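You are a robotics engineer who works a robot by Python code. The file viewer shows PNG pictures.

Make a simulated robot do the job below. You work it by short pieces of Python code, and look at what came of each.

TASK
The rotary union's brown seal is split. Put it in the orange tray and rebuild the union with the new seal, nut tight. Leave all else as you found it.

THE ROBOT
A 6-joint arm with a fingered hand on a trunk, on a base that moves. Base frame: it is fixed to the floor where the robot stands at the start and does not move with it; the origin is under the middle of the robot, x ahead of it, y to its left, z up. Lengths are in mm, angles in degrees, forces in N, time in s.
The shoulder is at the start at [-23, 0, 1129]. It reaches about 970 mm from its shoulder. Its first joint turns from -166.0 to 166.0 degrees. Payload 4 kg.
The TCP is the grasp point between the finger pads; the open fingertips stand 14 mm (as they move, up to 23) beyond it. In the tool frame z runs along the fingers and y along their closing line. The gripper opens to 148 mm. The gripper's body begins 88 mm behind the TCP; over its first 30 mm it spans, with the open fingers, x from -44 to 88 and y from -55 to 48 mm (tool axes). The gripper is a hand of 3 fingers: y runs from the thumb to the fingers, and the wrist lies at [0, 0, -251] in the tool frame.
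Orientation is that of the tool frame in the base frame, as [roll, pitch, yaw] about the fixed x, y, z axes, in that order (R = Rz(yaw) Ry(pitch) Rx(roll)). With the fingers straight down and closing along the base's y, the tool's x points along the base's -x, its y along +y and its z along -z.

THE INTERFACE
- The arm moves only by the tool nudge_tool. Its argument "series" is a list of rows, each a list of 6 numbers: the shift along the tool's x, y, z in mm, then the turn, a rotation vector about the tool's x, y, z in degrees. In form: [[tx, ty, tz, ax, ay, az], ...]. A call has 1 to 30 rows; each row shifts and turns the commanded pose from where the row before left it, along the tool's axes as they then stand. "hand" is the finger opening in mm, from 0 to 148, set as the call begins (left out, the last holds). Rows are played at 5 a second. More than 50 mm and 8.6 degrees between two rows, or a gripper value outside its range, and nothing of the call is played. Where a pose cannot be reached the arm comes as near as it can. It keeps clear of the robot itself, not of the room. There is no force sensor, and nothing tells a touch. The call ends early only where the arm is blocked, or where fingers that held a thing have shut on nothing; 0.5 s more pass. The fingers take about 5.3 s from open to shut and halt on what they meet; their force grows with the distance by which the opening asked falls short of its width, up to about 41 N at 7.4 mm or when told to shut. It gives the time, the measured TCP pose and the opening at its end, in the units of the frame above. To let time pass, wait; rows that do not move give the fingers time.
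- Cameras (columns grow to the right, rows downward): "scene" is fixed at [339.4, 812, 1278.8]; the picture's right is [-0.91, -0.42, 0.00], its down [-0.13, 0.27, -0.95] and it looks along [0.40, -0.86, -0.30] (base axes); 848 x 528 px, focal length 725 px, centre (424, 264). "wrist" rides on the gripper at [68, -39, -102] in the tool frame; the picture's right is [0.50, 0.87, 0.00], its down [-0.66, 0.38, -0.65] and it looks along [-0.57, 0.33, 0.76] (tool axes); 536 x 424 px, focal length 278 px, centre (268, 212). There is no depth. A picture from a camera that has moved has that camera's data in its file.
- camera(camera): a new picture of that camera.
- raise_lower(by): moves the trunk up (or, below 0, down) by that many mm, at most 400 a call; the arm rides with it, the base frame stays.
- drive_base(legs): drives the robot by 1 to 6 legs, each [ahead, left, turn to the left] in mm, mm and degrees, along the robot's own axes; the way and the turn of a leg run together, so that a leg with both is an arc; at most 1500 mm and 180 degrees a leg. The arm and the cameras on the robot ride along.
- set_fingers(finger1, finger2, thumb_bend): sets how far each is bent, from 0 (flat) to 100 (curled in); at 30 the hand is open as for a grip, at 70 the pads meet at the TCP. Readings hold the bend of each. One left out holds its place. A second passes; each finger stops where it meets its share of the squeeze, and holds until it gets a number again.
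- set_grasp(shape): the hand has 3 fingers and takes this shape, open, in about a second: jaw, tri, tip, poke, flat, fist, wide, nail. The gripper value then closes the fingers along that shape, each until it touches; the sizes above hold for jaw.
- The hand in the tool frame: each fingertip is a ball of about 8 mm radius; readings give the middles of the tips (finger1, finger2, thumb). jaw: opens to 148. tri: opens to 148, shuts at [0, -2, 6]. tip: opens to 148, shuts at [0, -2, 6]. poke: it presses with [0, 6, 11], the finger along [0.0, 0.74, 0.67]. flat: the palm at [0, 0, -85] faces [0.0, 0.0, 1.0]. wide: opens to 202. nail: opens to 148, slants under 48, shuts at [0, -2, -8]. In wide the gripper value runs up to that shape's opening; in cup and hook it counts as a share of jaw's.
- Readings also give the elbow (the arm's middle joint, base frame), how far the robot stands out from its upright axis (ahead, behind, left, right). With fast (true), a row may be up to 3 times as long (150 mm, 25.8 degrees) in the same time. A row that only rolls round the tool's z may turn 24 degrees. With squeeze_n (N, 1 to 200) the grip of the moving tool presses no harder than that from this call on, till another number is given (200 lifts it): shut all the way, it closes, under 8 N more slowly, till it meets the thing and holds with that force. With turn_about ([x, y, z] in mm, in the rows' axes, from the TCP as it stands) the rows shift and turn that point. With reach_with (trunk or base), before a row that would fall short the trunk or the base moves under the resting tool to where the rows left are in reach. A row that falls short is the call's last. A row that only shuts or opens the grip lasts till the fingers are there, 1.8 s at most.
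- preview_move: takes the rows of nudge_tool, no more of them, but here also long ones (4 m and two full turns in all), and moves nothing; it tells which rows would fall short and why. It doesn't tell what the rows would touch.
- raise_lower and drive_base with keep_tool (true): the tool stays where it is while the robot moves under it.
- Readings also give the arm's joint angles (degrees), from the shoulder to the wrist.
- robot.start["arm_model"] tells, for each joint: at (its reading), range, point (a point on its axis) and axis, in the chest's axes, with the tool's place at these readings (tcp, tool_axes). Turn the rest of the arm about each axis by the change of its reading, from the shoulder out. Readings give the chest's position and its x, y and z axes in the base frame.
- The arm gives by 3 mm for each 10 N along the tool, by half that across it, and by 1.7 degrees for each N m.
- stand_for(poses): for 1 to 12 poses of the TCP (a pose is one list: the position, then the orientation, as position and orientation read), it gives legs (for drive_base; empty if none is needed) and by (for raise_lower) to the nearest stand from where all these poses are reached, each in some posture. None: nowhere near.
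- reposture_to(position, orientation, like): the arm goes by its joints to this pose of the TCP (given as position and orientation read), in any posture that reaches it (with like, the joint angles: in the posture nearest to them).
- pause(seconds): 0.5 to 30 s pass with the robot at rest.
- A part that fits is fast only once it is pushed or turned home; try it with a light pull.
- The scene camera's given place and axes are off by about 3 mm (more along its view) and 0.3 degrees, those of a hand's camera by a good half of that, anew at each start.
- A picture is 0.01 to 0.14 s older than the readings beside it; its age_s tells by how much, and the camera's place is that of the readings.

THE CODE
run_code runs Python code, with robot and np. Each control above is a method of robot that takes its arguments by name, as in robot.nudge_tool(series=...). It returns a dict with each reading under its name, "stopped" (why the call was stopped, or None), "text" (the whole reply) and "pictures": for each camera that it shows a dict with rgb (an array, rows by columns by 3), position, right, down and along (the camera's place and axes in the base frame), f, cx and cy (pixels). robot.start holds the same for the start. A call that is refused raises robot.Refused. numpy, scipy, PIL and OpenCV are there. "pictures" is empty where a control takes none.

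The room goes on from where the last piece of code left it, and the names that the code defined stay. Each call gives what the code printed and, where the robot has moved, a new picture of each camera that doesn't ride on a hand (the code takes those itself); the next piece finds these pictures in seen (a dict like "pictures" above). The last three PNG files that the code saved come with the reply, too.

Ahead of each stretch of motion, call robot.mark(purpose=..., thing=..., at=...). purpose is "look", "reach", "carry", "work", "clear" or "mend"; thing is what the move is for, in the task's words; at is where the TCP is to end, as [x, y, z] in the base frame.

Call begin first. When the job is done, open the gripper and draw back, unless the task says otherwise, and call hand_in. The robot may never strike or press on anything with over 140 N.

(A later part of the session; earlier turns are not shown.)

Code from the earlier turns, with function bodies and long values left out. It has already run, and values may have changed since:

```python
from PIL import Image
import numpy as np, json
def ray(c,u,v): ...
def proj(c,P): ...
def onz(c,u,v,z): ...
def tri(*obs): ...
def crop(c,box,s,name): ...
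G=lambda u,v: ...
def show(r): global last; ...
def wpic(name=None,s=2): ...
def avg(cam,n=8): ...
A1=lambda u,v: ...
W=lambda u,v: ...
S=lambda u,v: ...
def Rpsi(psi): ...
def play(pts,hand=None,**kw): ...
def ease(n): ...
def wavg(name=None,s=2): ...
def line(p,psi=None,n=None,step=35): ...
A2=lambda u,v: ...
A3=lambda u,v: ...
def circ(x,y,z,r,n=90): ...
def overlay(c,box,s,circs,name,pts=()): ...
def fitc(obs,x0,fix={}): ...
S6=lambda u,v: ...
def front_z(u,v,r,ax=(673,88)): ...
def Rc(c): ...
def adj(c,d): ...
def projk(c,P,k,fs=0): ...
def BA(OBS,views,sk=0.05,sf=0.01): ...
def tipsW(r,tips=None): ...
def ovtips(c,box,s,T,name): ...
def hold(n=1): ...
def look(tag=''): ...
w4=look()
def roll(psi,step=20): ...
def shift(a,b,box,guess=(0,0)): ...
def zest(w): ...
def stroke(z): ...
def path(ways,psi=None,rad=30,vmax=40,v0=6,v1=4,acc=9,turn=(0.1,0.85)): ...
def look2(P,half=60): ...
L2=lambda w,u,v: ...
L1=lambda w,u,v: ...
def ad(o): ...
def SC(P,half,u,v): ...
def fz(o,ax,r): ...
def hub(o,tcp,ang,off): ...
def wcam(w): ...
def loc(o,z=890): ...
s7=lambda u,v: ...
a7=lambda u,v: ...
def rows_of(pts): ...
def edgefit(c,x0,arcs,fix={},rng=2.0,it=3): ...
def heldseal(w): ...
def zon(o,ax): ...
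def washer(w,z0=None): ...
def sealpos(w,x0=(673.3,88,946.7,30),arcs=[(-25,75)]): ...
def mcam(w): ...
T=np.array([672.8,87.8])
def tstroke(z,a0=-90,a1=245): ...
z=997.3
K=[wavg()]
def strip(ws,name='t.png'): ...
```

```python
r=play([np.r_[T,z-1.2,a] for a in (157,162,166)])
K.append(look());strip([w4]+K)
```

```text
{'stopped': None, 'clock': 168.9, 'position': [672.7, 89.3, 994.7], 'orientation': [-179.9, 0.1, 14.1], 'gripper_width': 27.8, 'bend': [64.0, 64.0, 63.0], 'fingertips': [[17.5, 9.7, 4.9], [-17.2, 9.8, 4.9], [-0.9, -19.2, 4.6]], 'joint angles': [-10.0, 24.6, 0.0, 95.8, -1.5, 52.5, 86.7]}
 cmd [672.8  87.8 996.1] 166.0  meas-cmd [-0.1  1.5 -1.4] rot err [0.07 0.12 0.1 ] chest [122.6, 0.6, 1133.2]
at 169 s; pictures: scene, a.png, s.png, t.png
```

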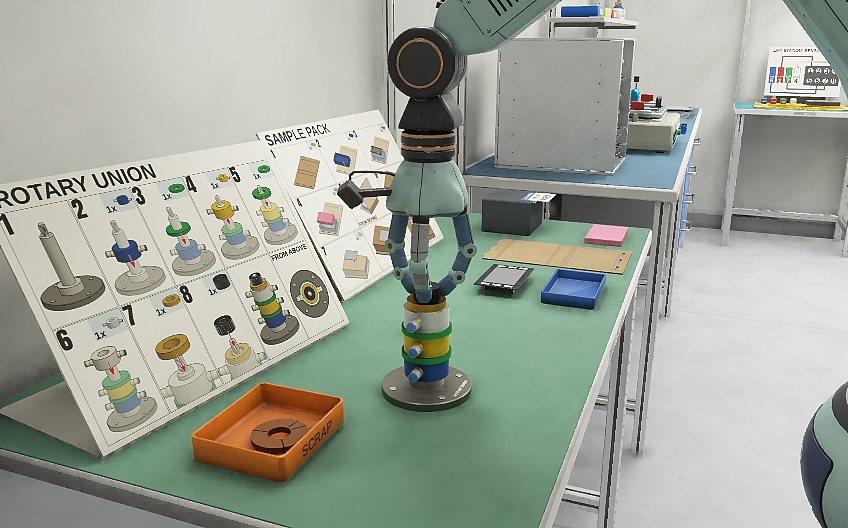

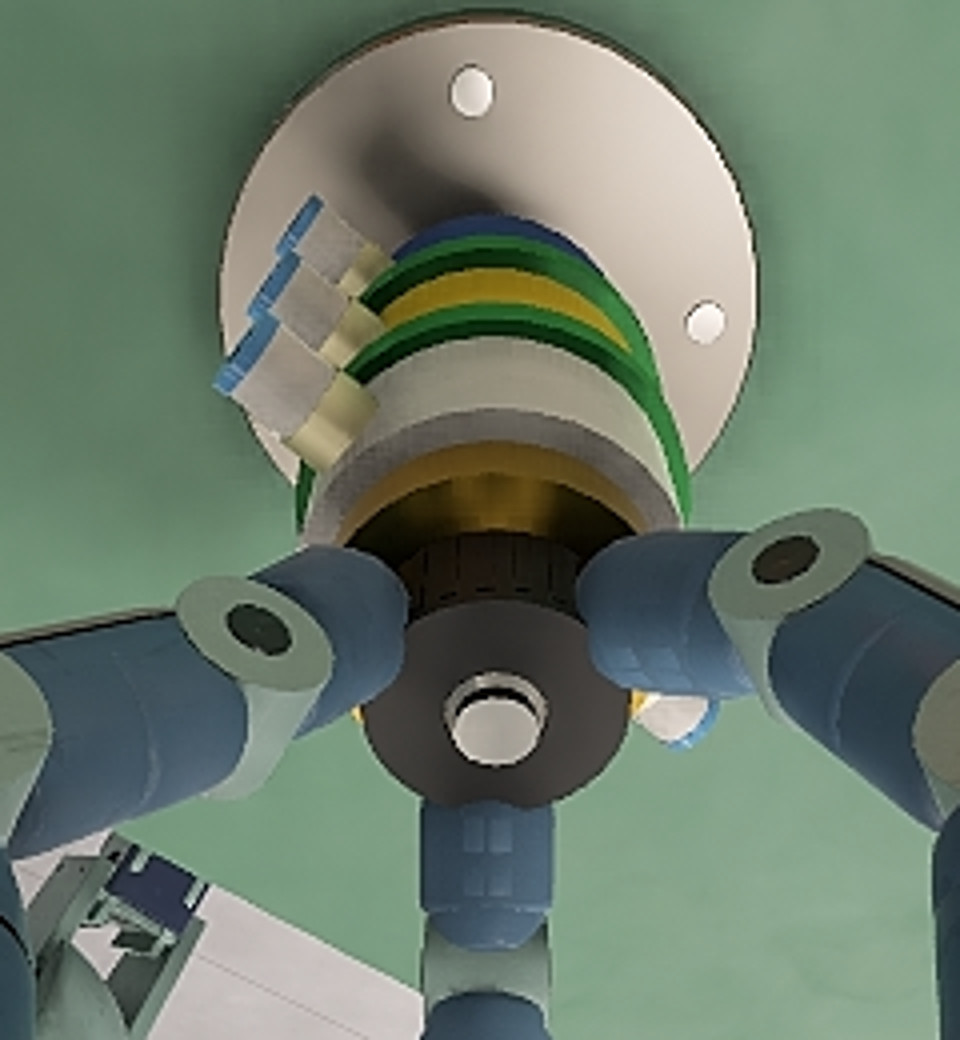

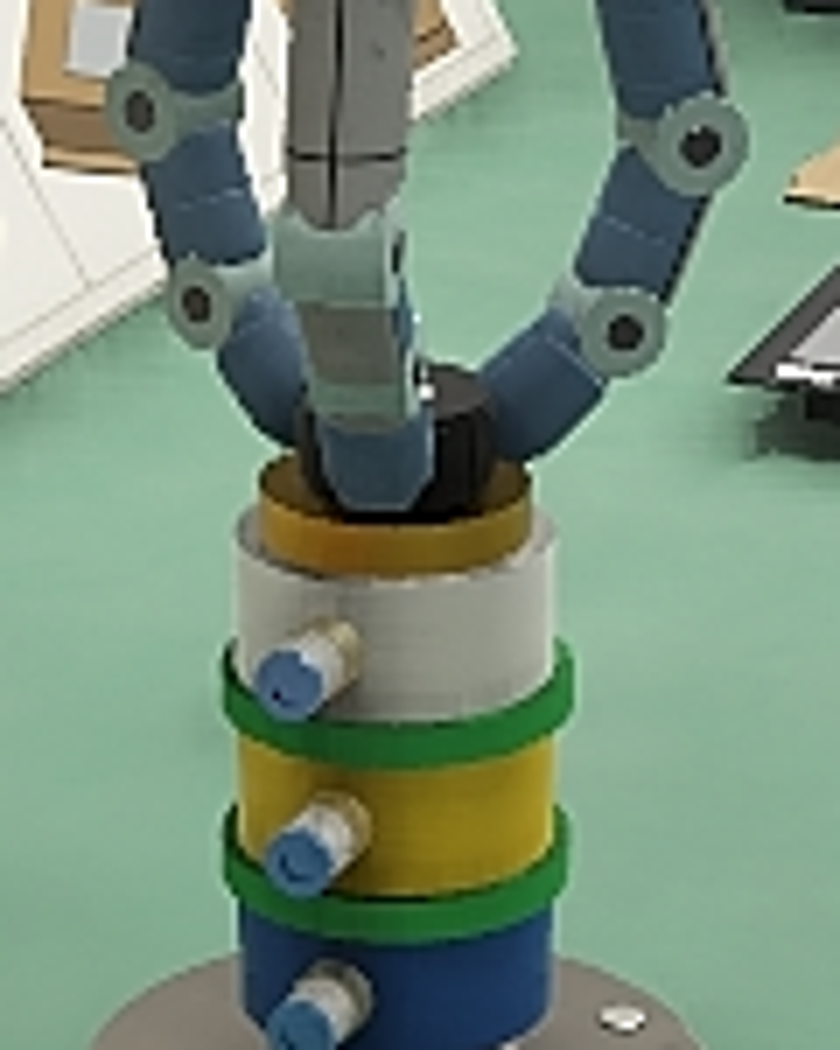

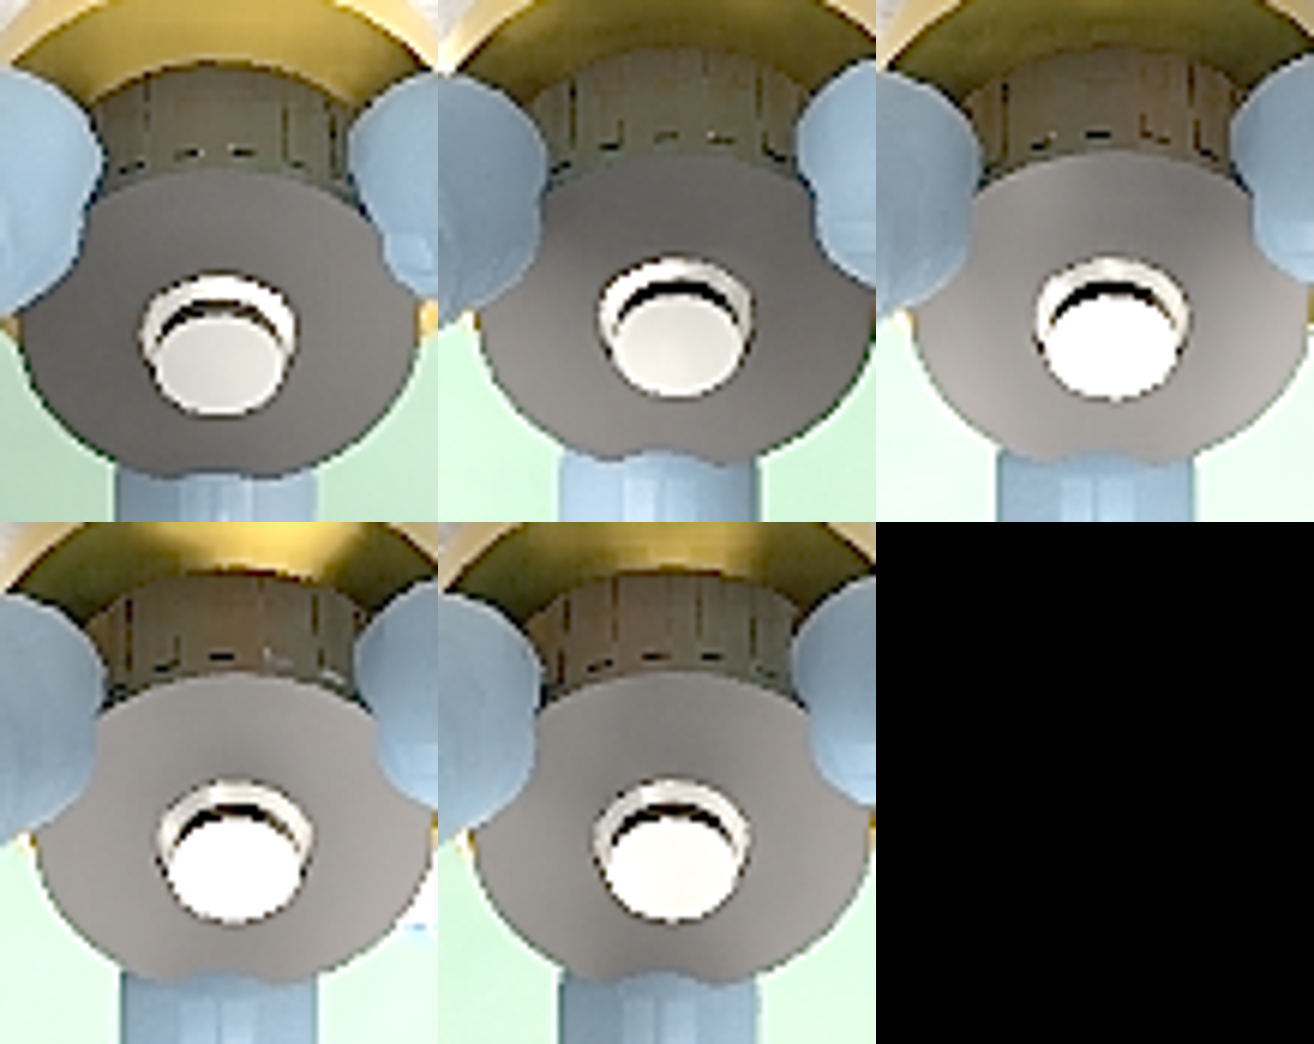

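```python
r=play([np.r_[T,z-1.2,a] for a in (170,173.5)])
K.append(look());strip([w4]+K)
```

```text
{'stopped': None, 'clock': 169.7, 'position': [672.6, 89.6, 994.8], 'orientation': [180.0, 0.1, 6.6], 'gripper_width': 27.8, 'bend': [64.0, 64.0, 63.0], 'fingertips': [[17.5, 9.7, 4.9], [-17.2, 9.8, 4.9], [-0.9, -19.2, 4.6]], 'joint angles': [-10.1, 24.6, 0.0, 95.8, -1.7, 52.6, 94.5]}
 cmd [672.8  87.8 996.1] 173.5  meas-cmd [-0.2  1.8 -1.3] rot err [-0.01  0.1   0.1 ] chest [123.4, 1.7, 1133.0]
at 170 s; pictures: scene, a.png, s.png, t.png
```

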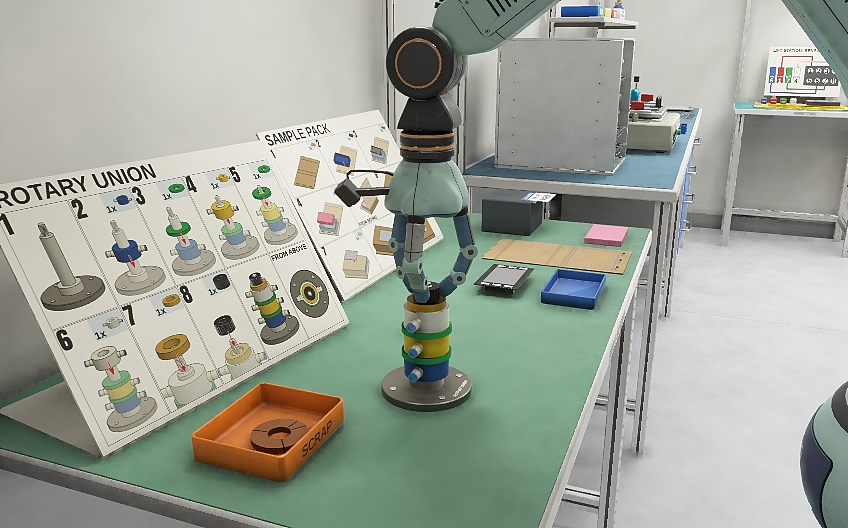

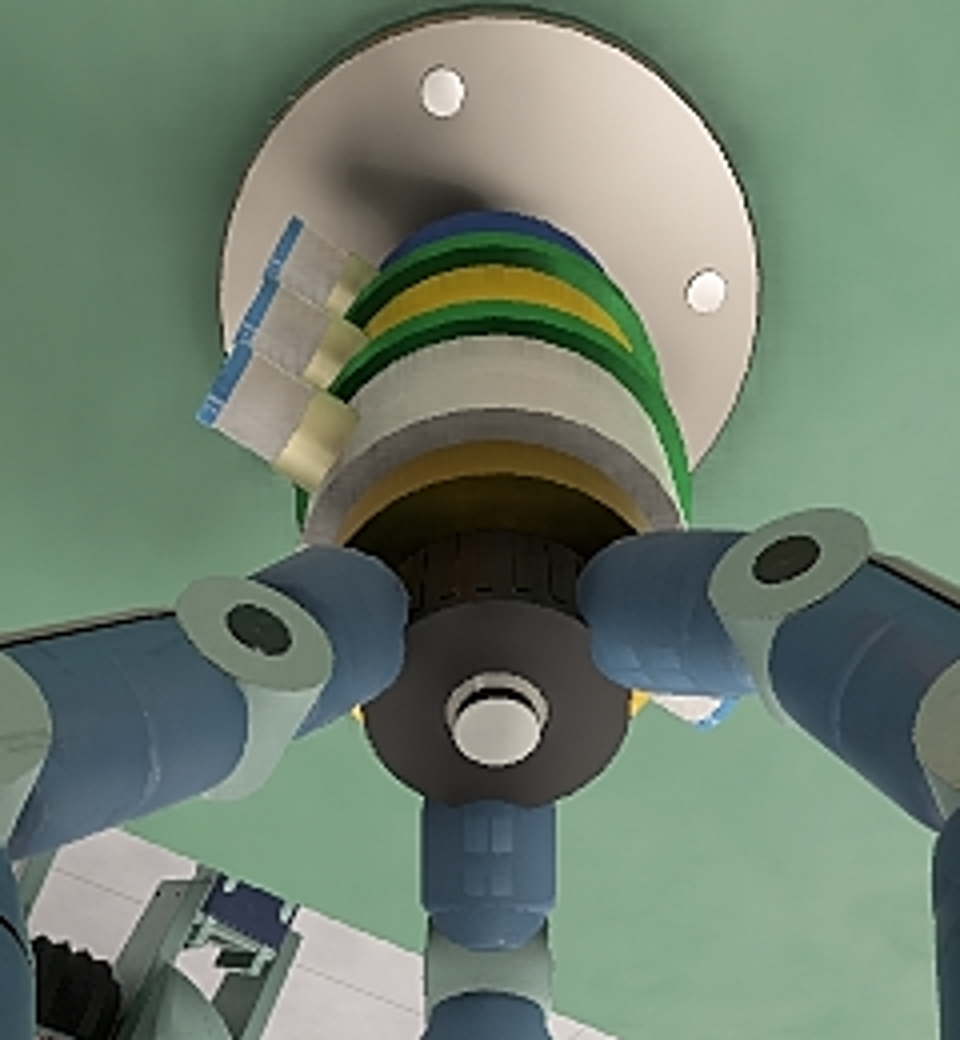

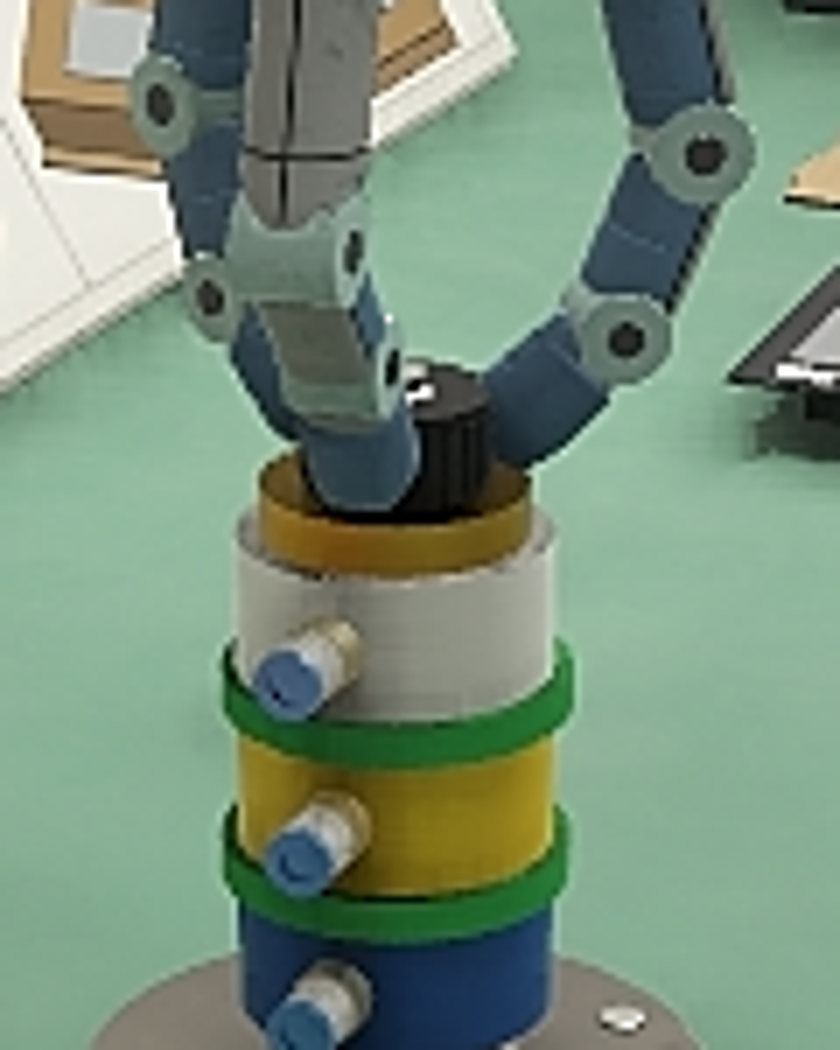

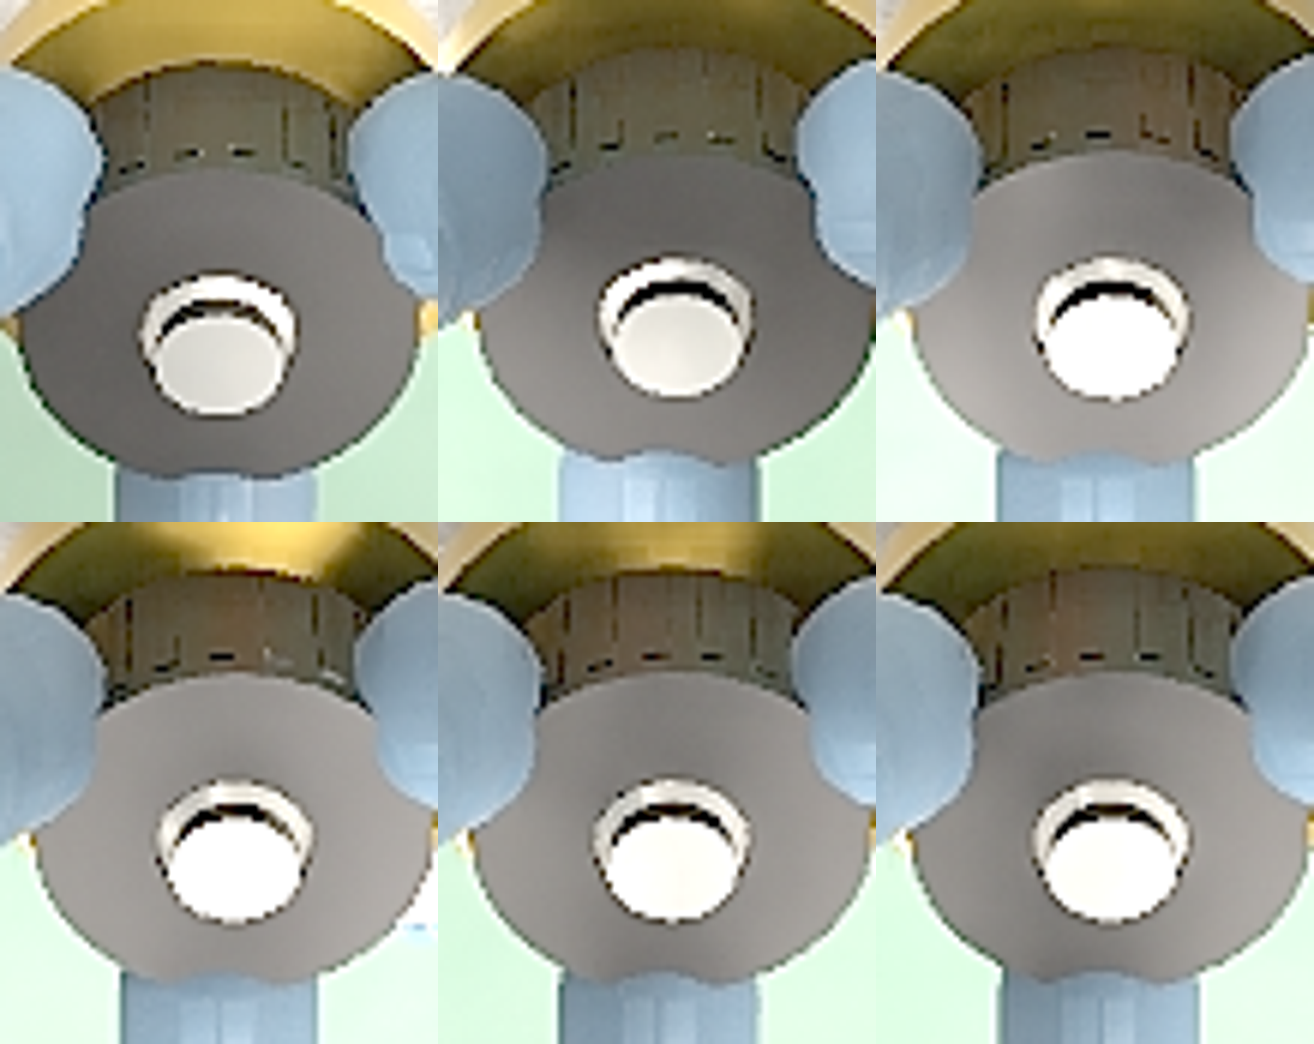

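```python
r=play([np.r_[T,z-1.2,a] for a in (179,185,191,196)])
K.append(look());strip(K[-6:])
```

```text
{'stopped': None, 'clock': 171.0, 'position': [672.8, 90.4, 994.3], 'orientation': [-179.9, -0.2, -15.5], 'gripper_width': 27.8, 'bend': [63.0, 64.0, 63.0], 'fingertips': [[19.1, 8.9, 5.6], [-16.0, 10.5, 5.4], [-0.9, -19.2, 4.6]], 'joint angles': [-10.1, 24.4, 0.0, 96.1, -1.5, 52.0, 116.4]}
 cmd [672.8  87.8 996.1] 196.0  meas-cmd [ 0.   2.6 -1.8] rot err [ 0.04 -0.22  0.5 ] chest [123.1, 1.9, 1133.0]
at 171 s; pictures: scene, a.png, s.png, t.png
```

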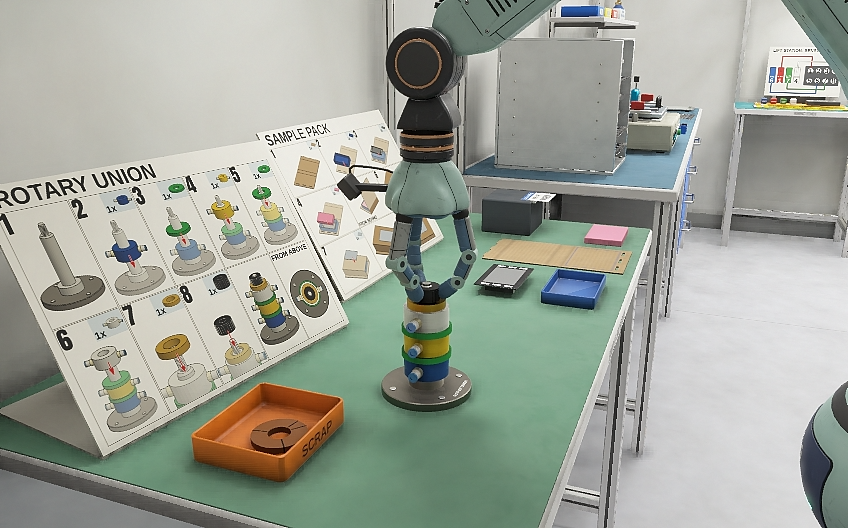

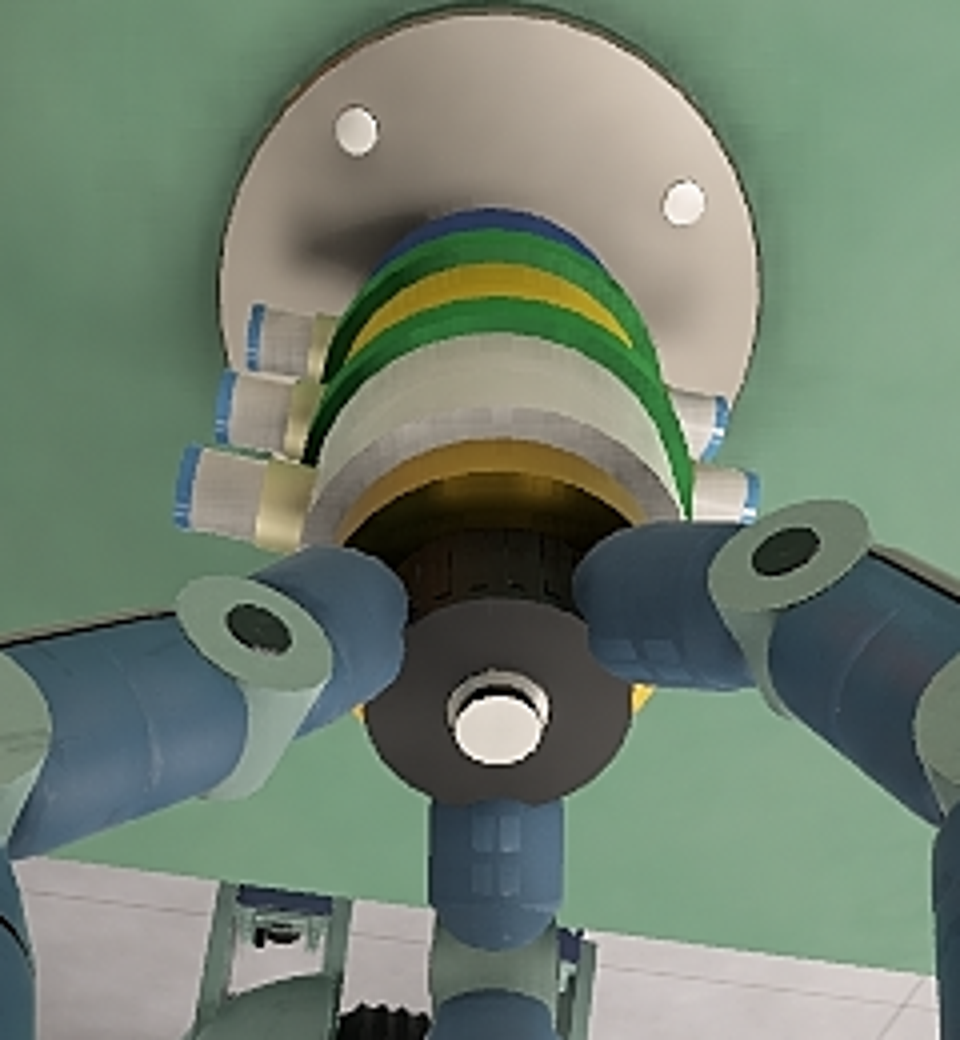

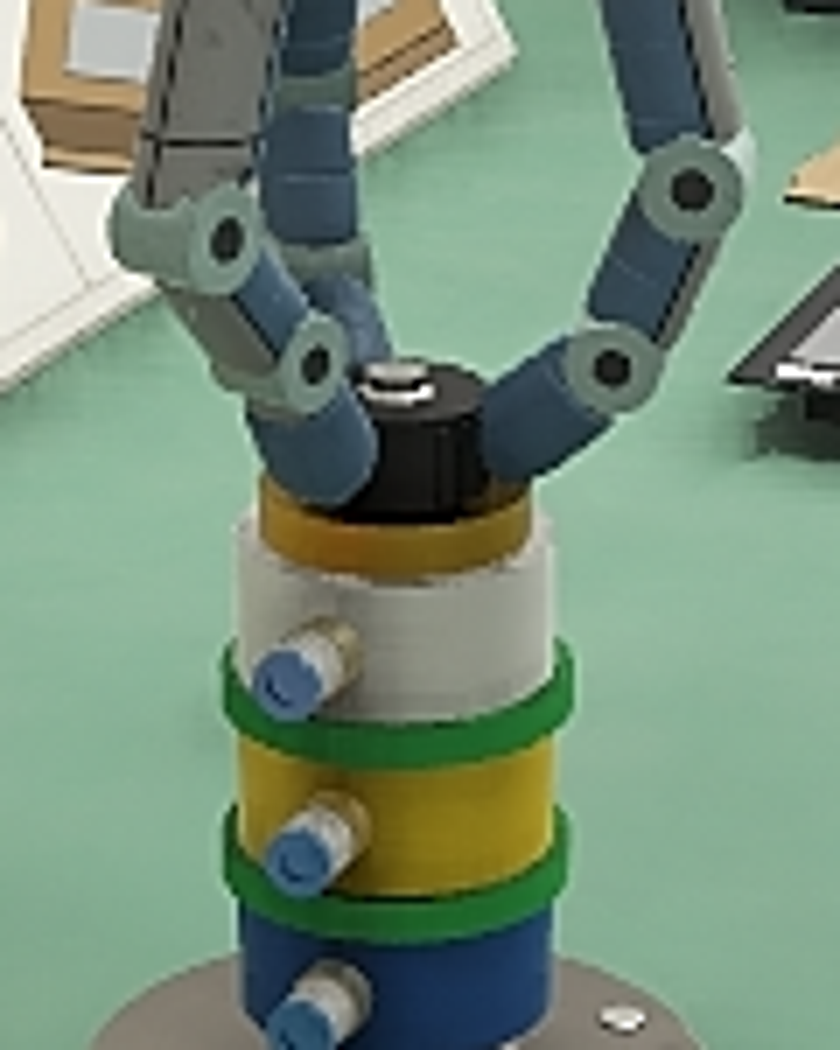

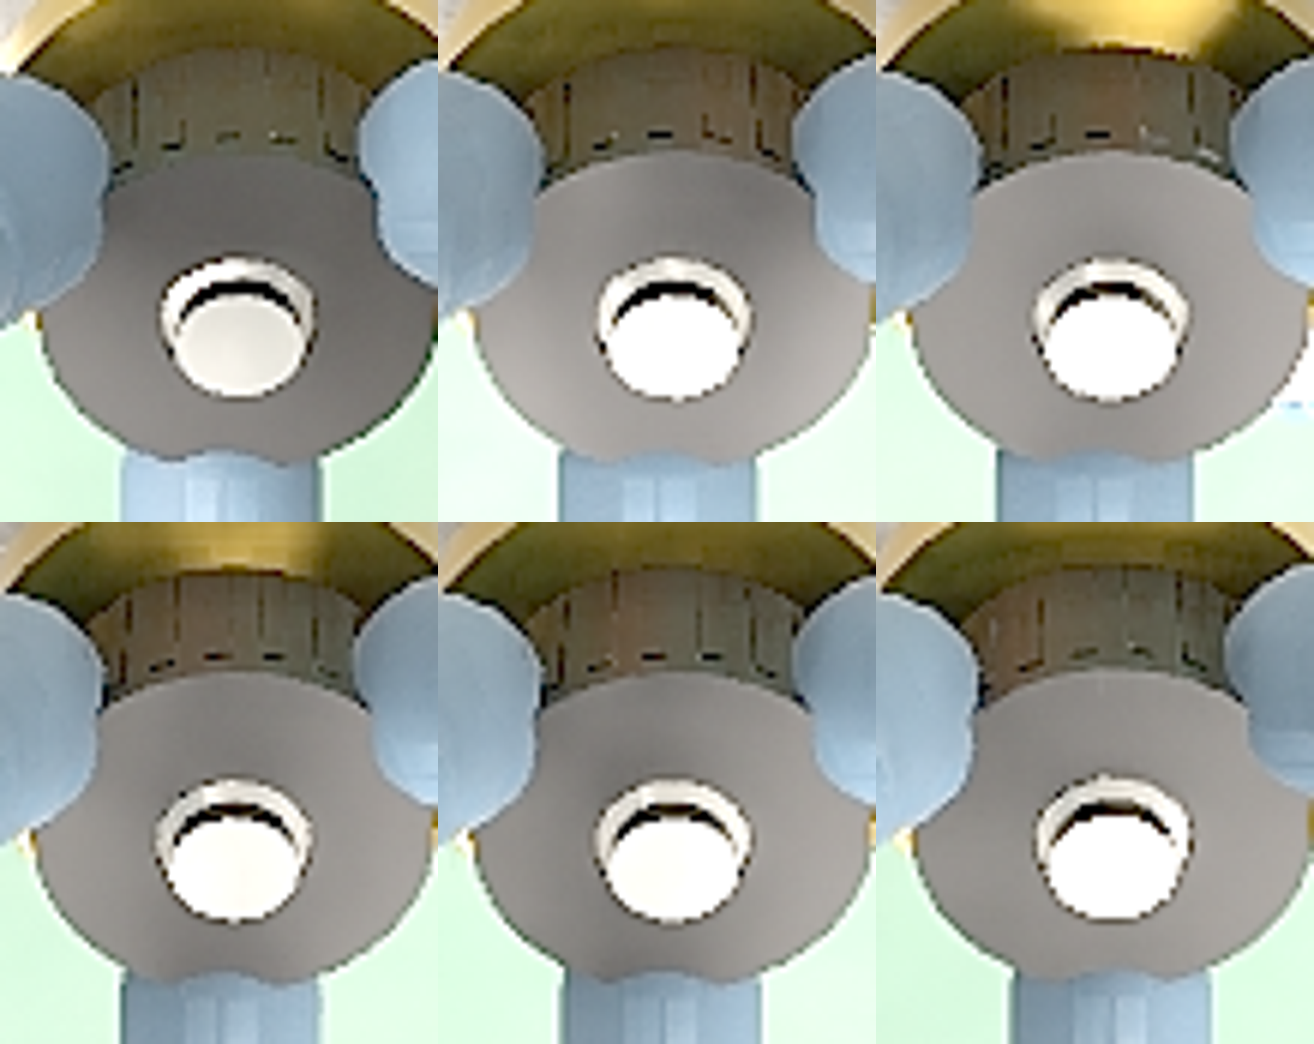

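```python
r=play([np.r_[T,z-1.2,a] for a in (200,204)])
K.append(look());strip(K[-3:])
```

```text
{'stopped': None, 'clock': 171.8, 'position': [673.1, 90.5, 994.2], 'orientation': [179.9, 0.1, -23.5], 'gripper_width': 27.8, 'bend': [63.0, 64.0, 63.0], 'fingertips': [[18.5, 10.0, 4.8], [-16.0, 10.5, 5.4], [-0.9, -19.2, 4.6]], 'joint angles': [-10.1, 24.6, 0.0, 95.8, -1.6, 52.4, 124.5]}
 cmd [672.8  87.8 996.1] 204.0  meas-cmd [ 0.3  2.7 -1.9] rot err [-0.05  0.13  0.5 ] chest [123.2, 1.9, 1133.0]
at 172 s; pictures: scene, a.png, s.png, t.png
```

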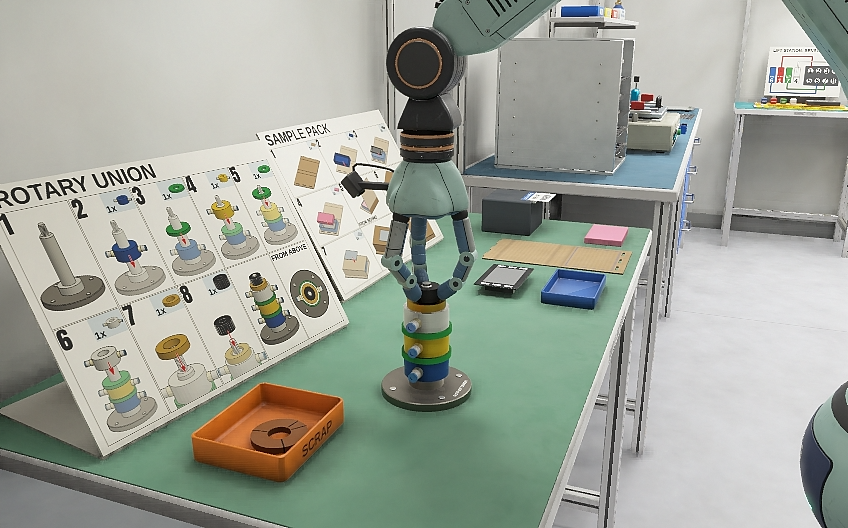

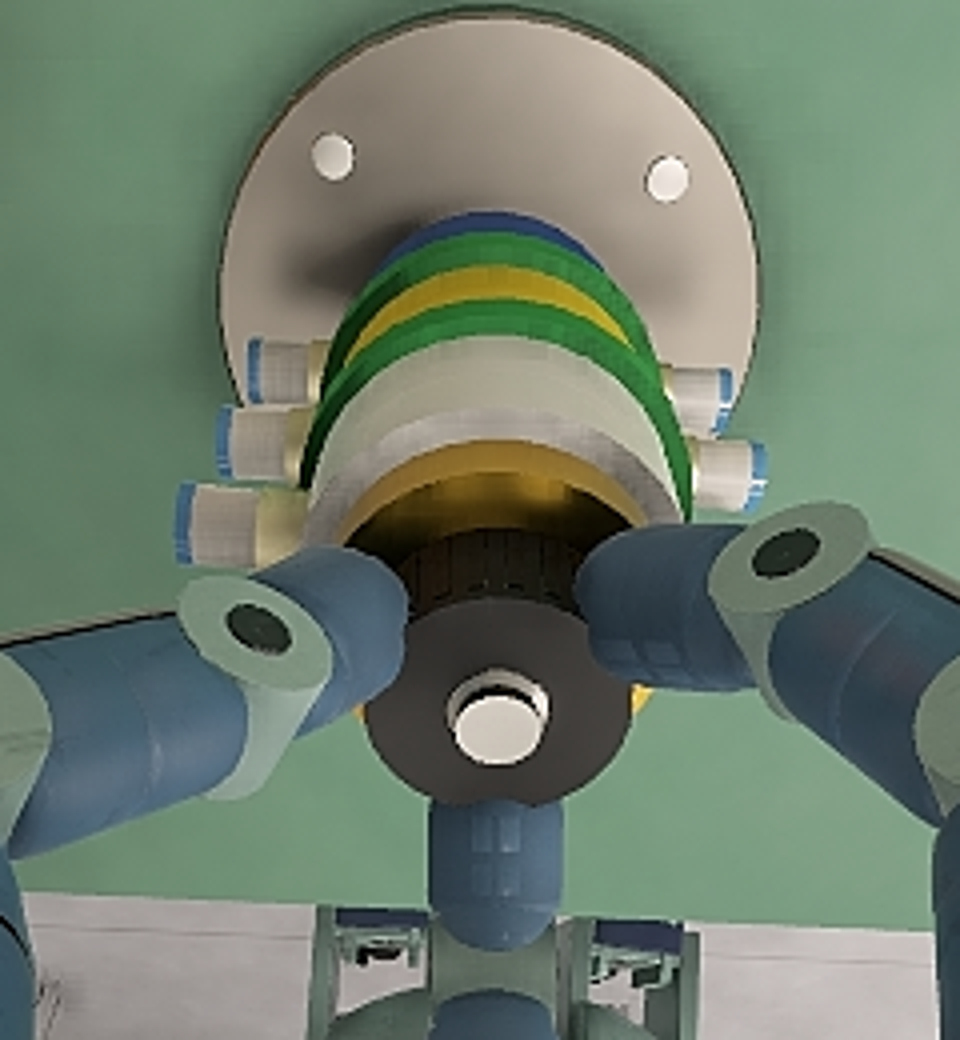

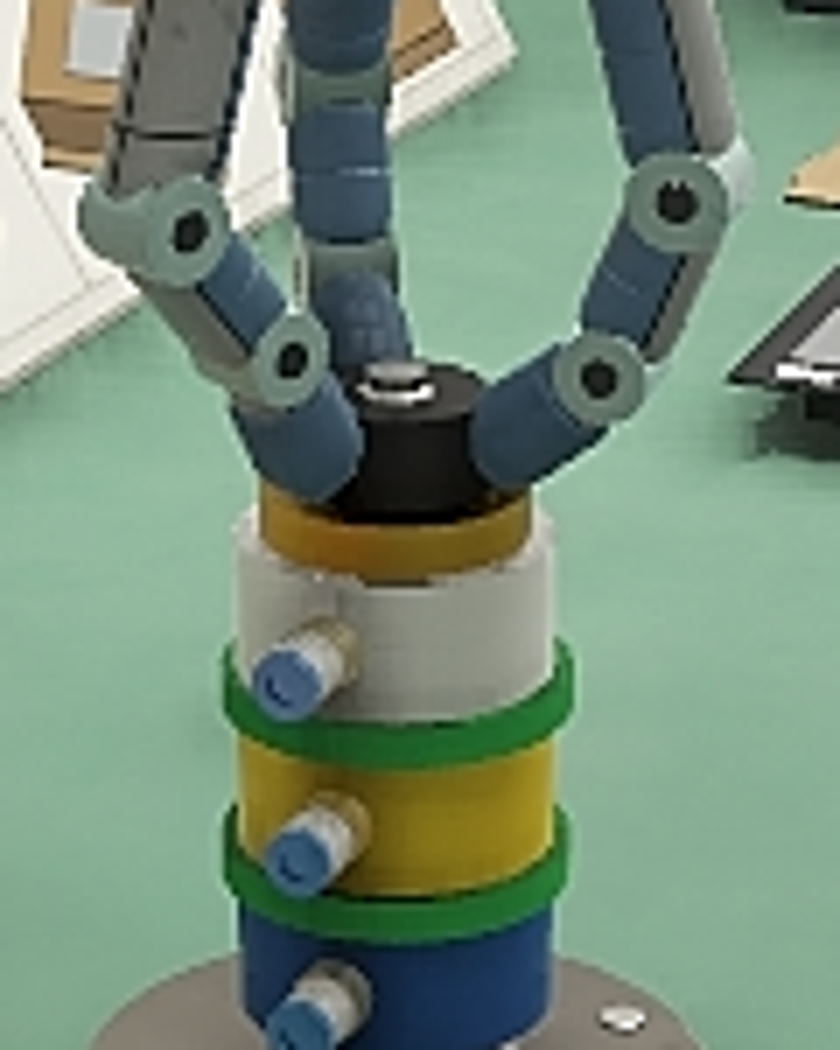

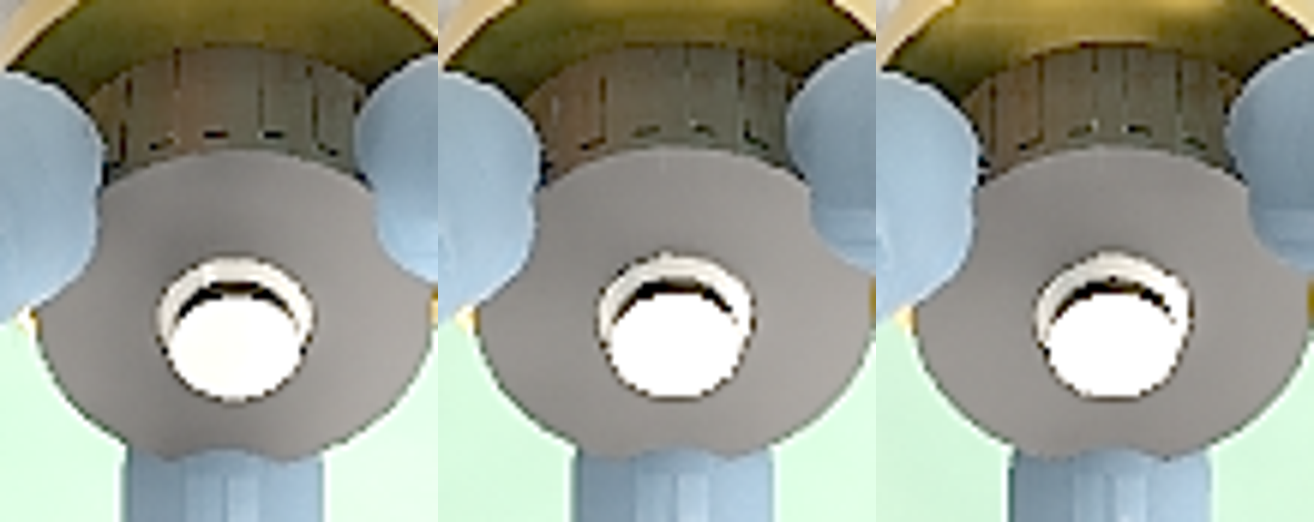

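```python
r=play([np.r_[T,z-1.2,a] for a in (209,215,221,226.5)])
K.append(look());strip(K[-3:])
```

```text
{'stopped': None, 'clock': 172.9, 'position': [673.8, 90.8, 995.2], 'orientation': [179.9, 0.1, -45.4], 'gripper_width': 27.8, 'bend': [63.0, 65.0, 63.0], 'fingertips': [[19.6, 7.6, 4.8], [-15.3, 12.7, 3.9], [-0.9, -19.2, 4.6]], 'joint angles': [-10.2, 24.7, 0.0, 95.6, -1.6, 52.5, 146.5]}
 cmd [672.8  87.8 996.1] 226.5  meas-cmd [ 1.   3.  -0.9] rot err [0.   0.14 1.1 ] chest [123.2, 2.0, 1133.0]
at 173 s; pictures: scene, a.png, s.png, t.png
```

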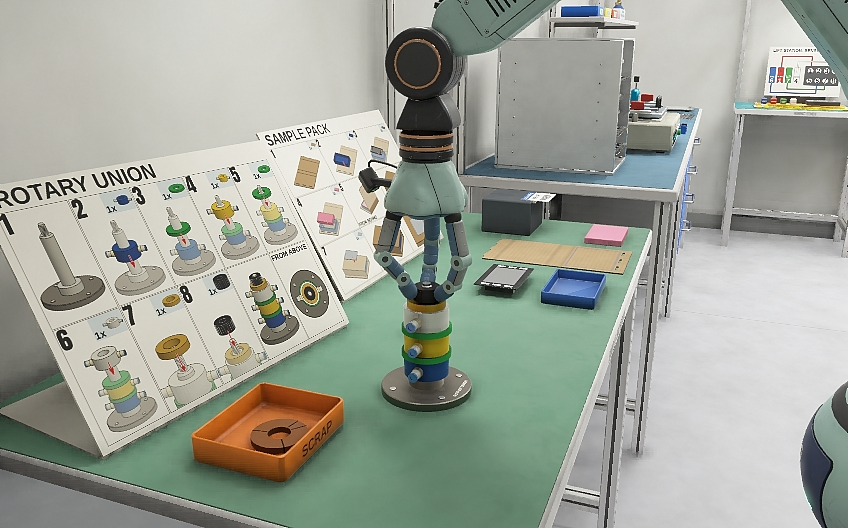

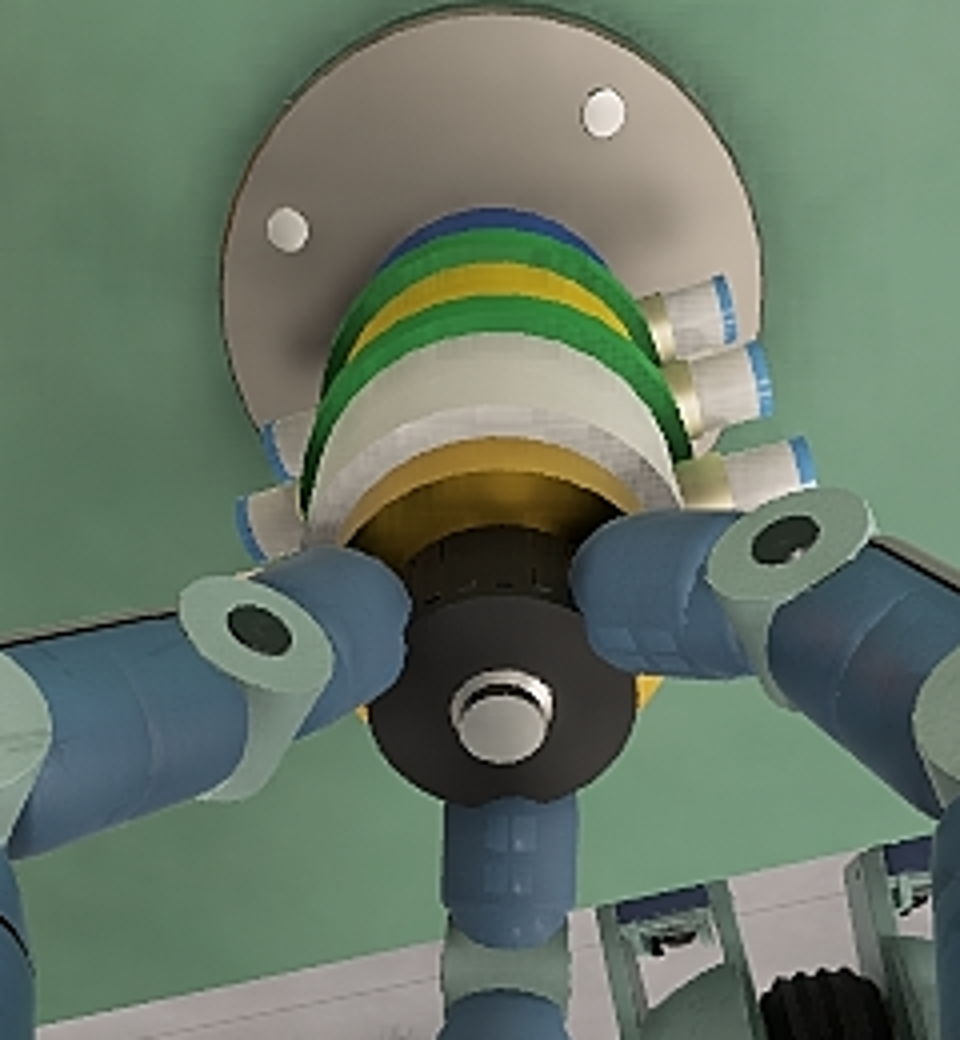

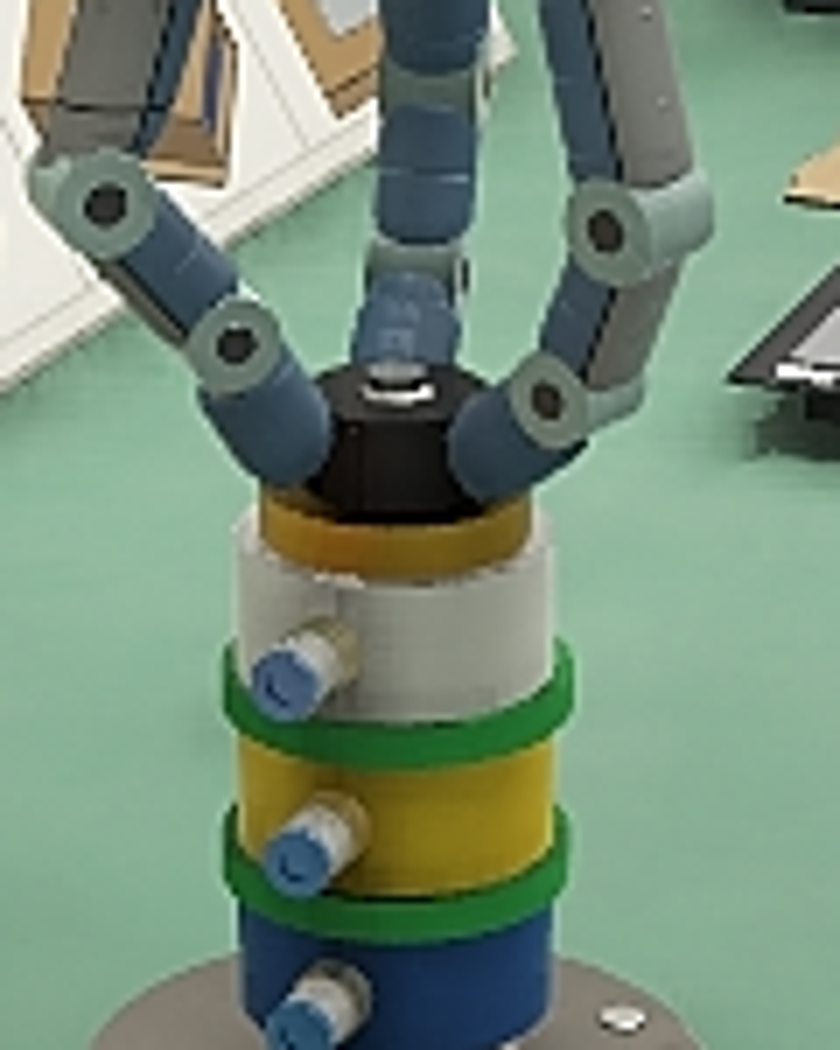

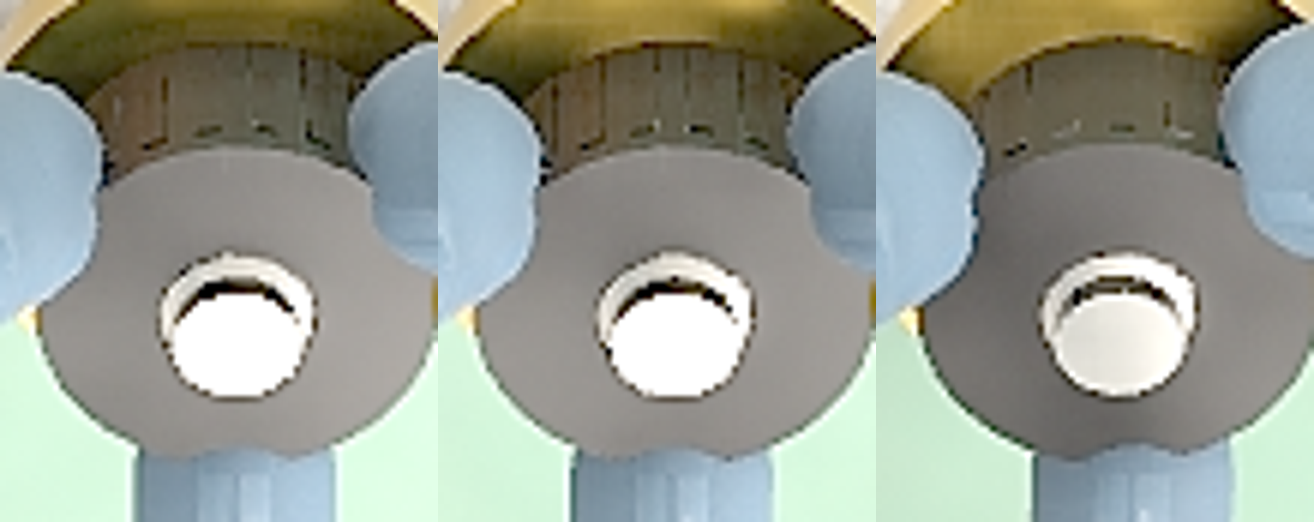

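```python
r=play([np.r_[T,z-1.2,a] for a in (230.5,234.5)])
K.append(look());strip(K[-3:])
```

```text
{'stopped': None, 'clock': 173.7, 'position': [674.1, 90.7, 995.1], 'orientation': [179.8, 0.0, -53.3], 'gripper_width': 28.4, 'bend': [63.0, 65.0, 62.0], 'fingertips': [[19.6, 7.6, 4.8], [-15.2, 12.5, 5.0], [-0.9, -19.2, 4.6]], 'joint angles': [-10.2, 24.8, 0.0, 95.4, -1.6, 52.7, 154.4]}
 cmd [672.8  87.8 996.1] 234.5  meas-cmd [ 1.3  2.9 -1. ] rot err [-0.12  0.16  1.2 ] chest [123.2, 2.2, 1132.9]
at 174 s; pictures: scene, a.png, s.png, t.png
```

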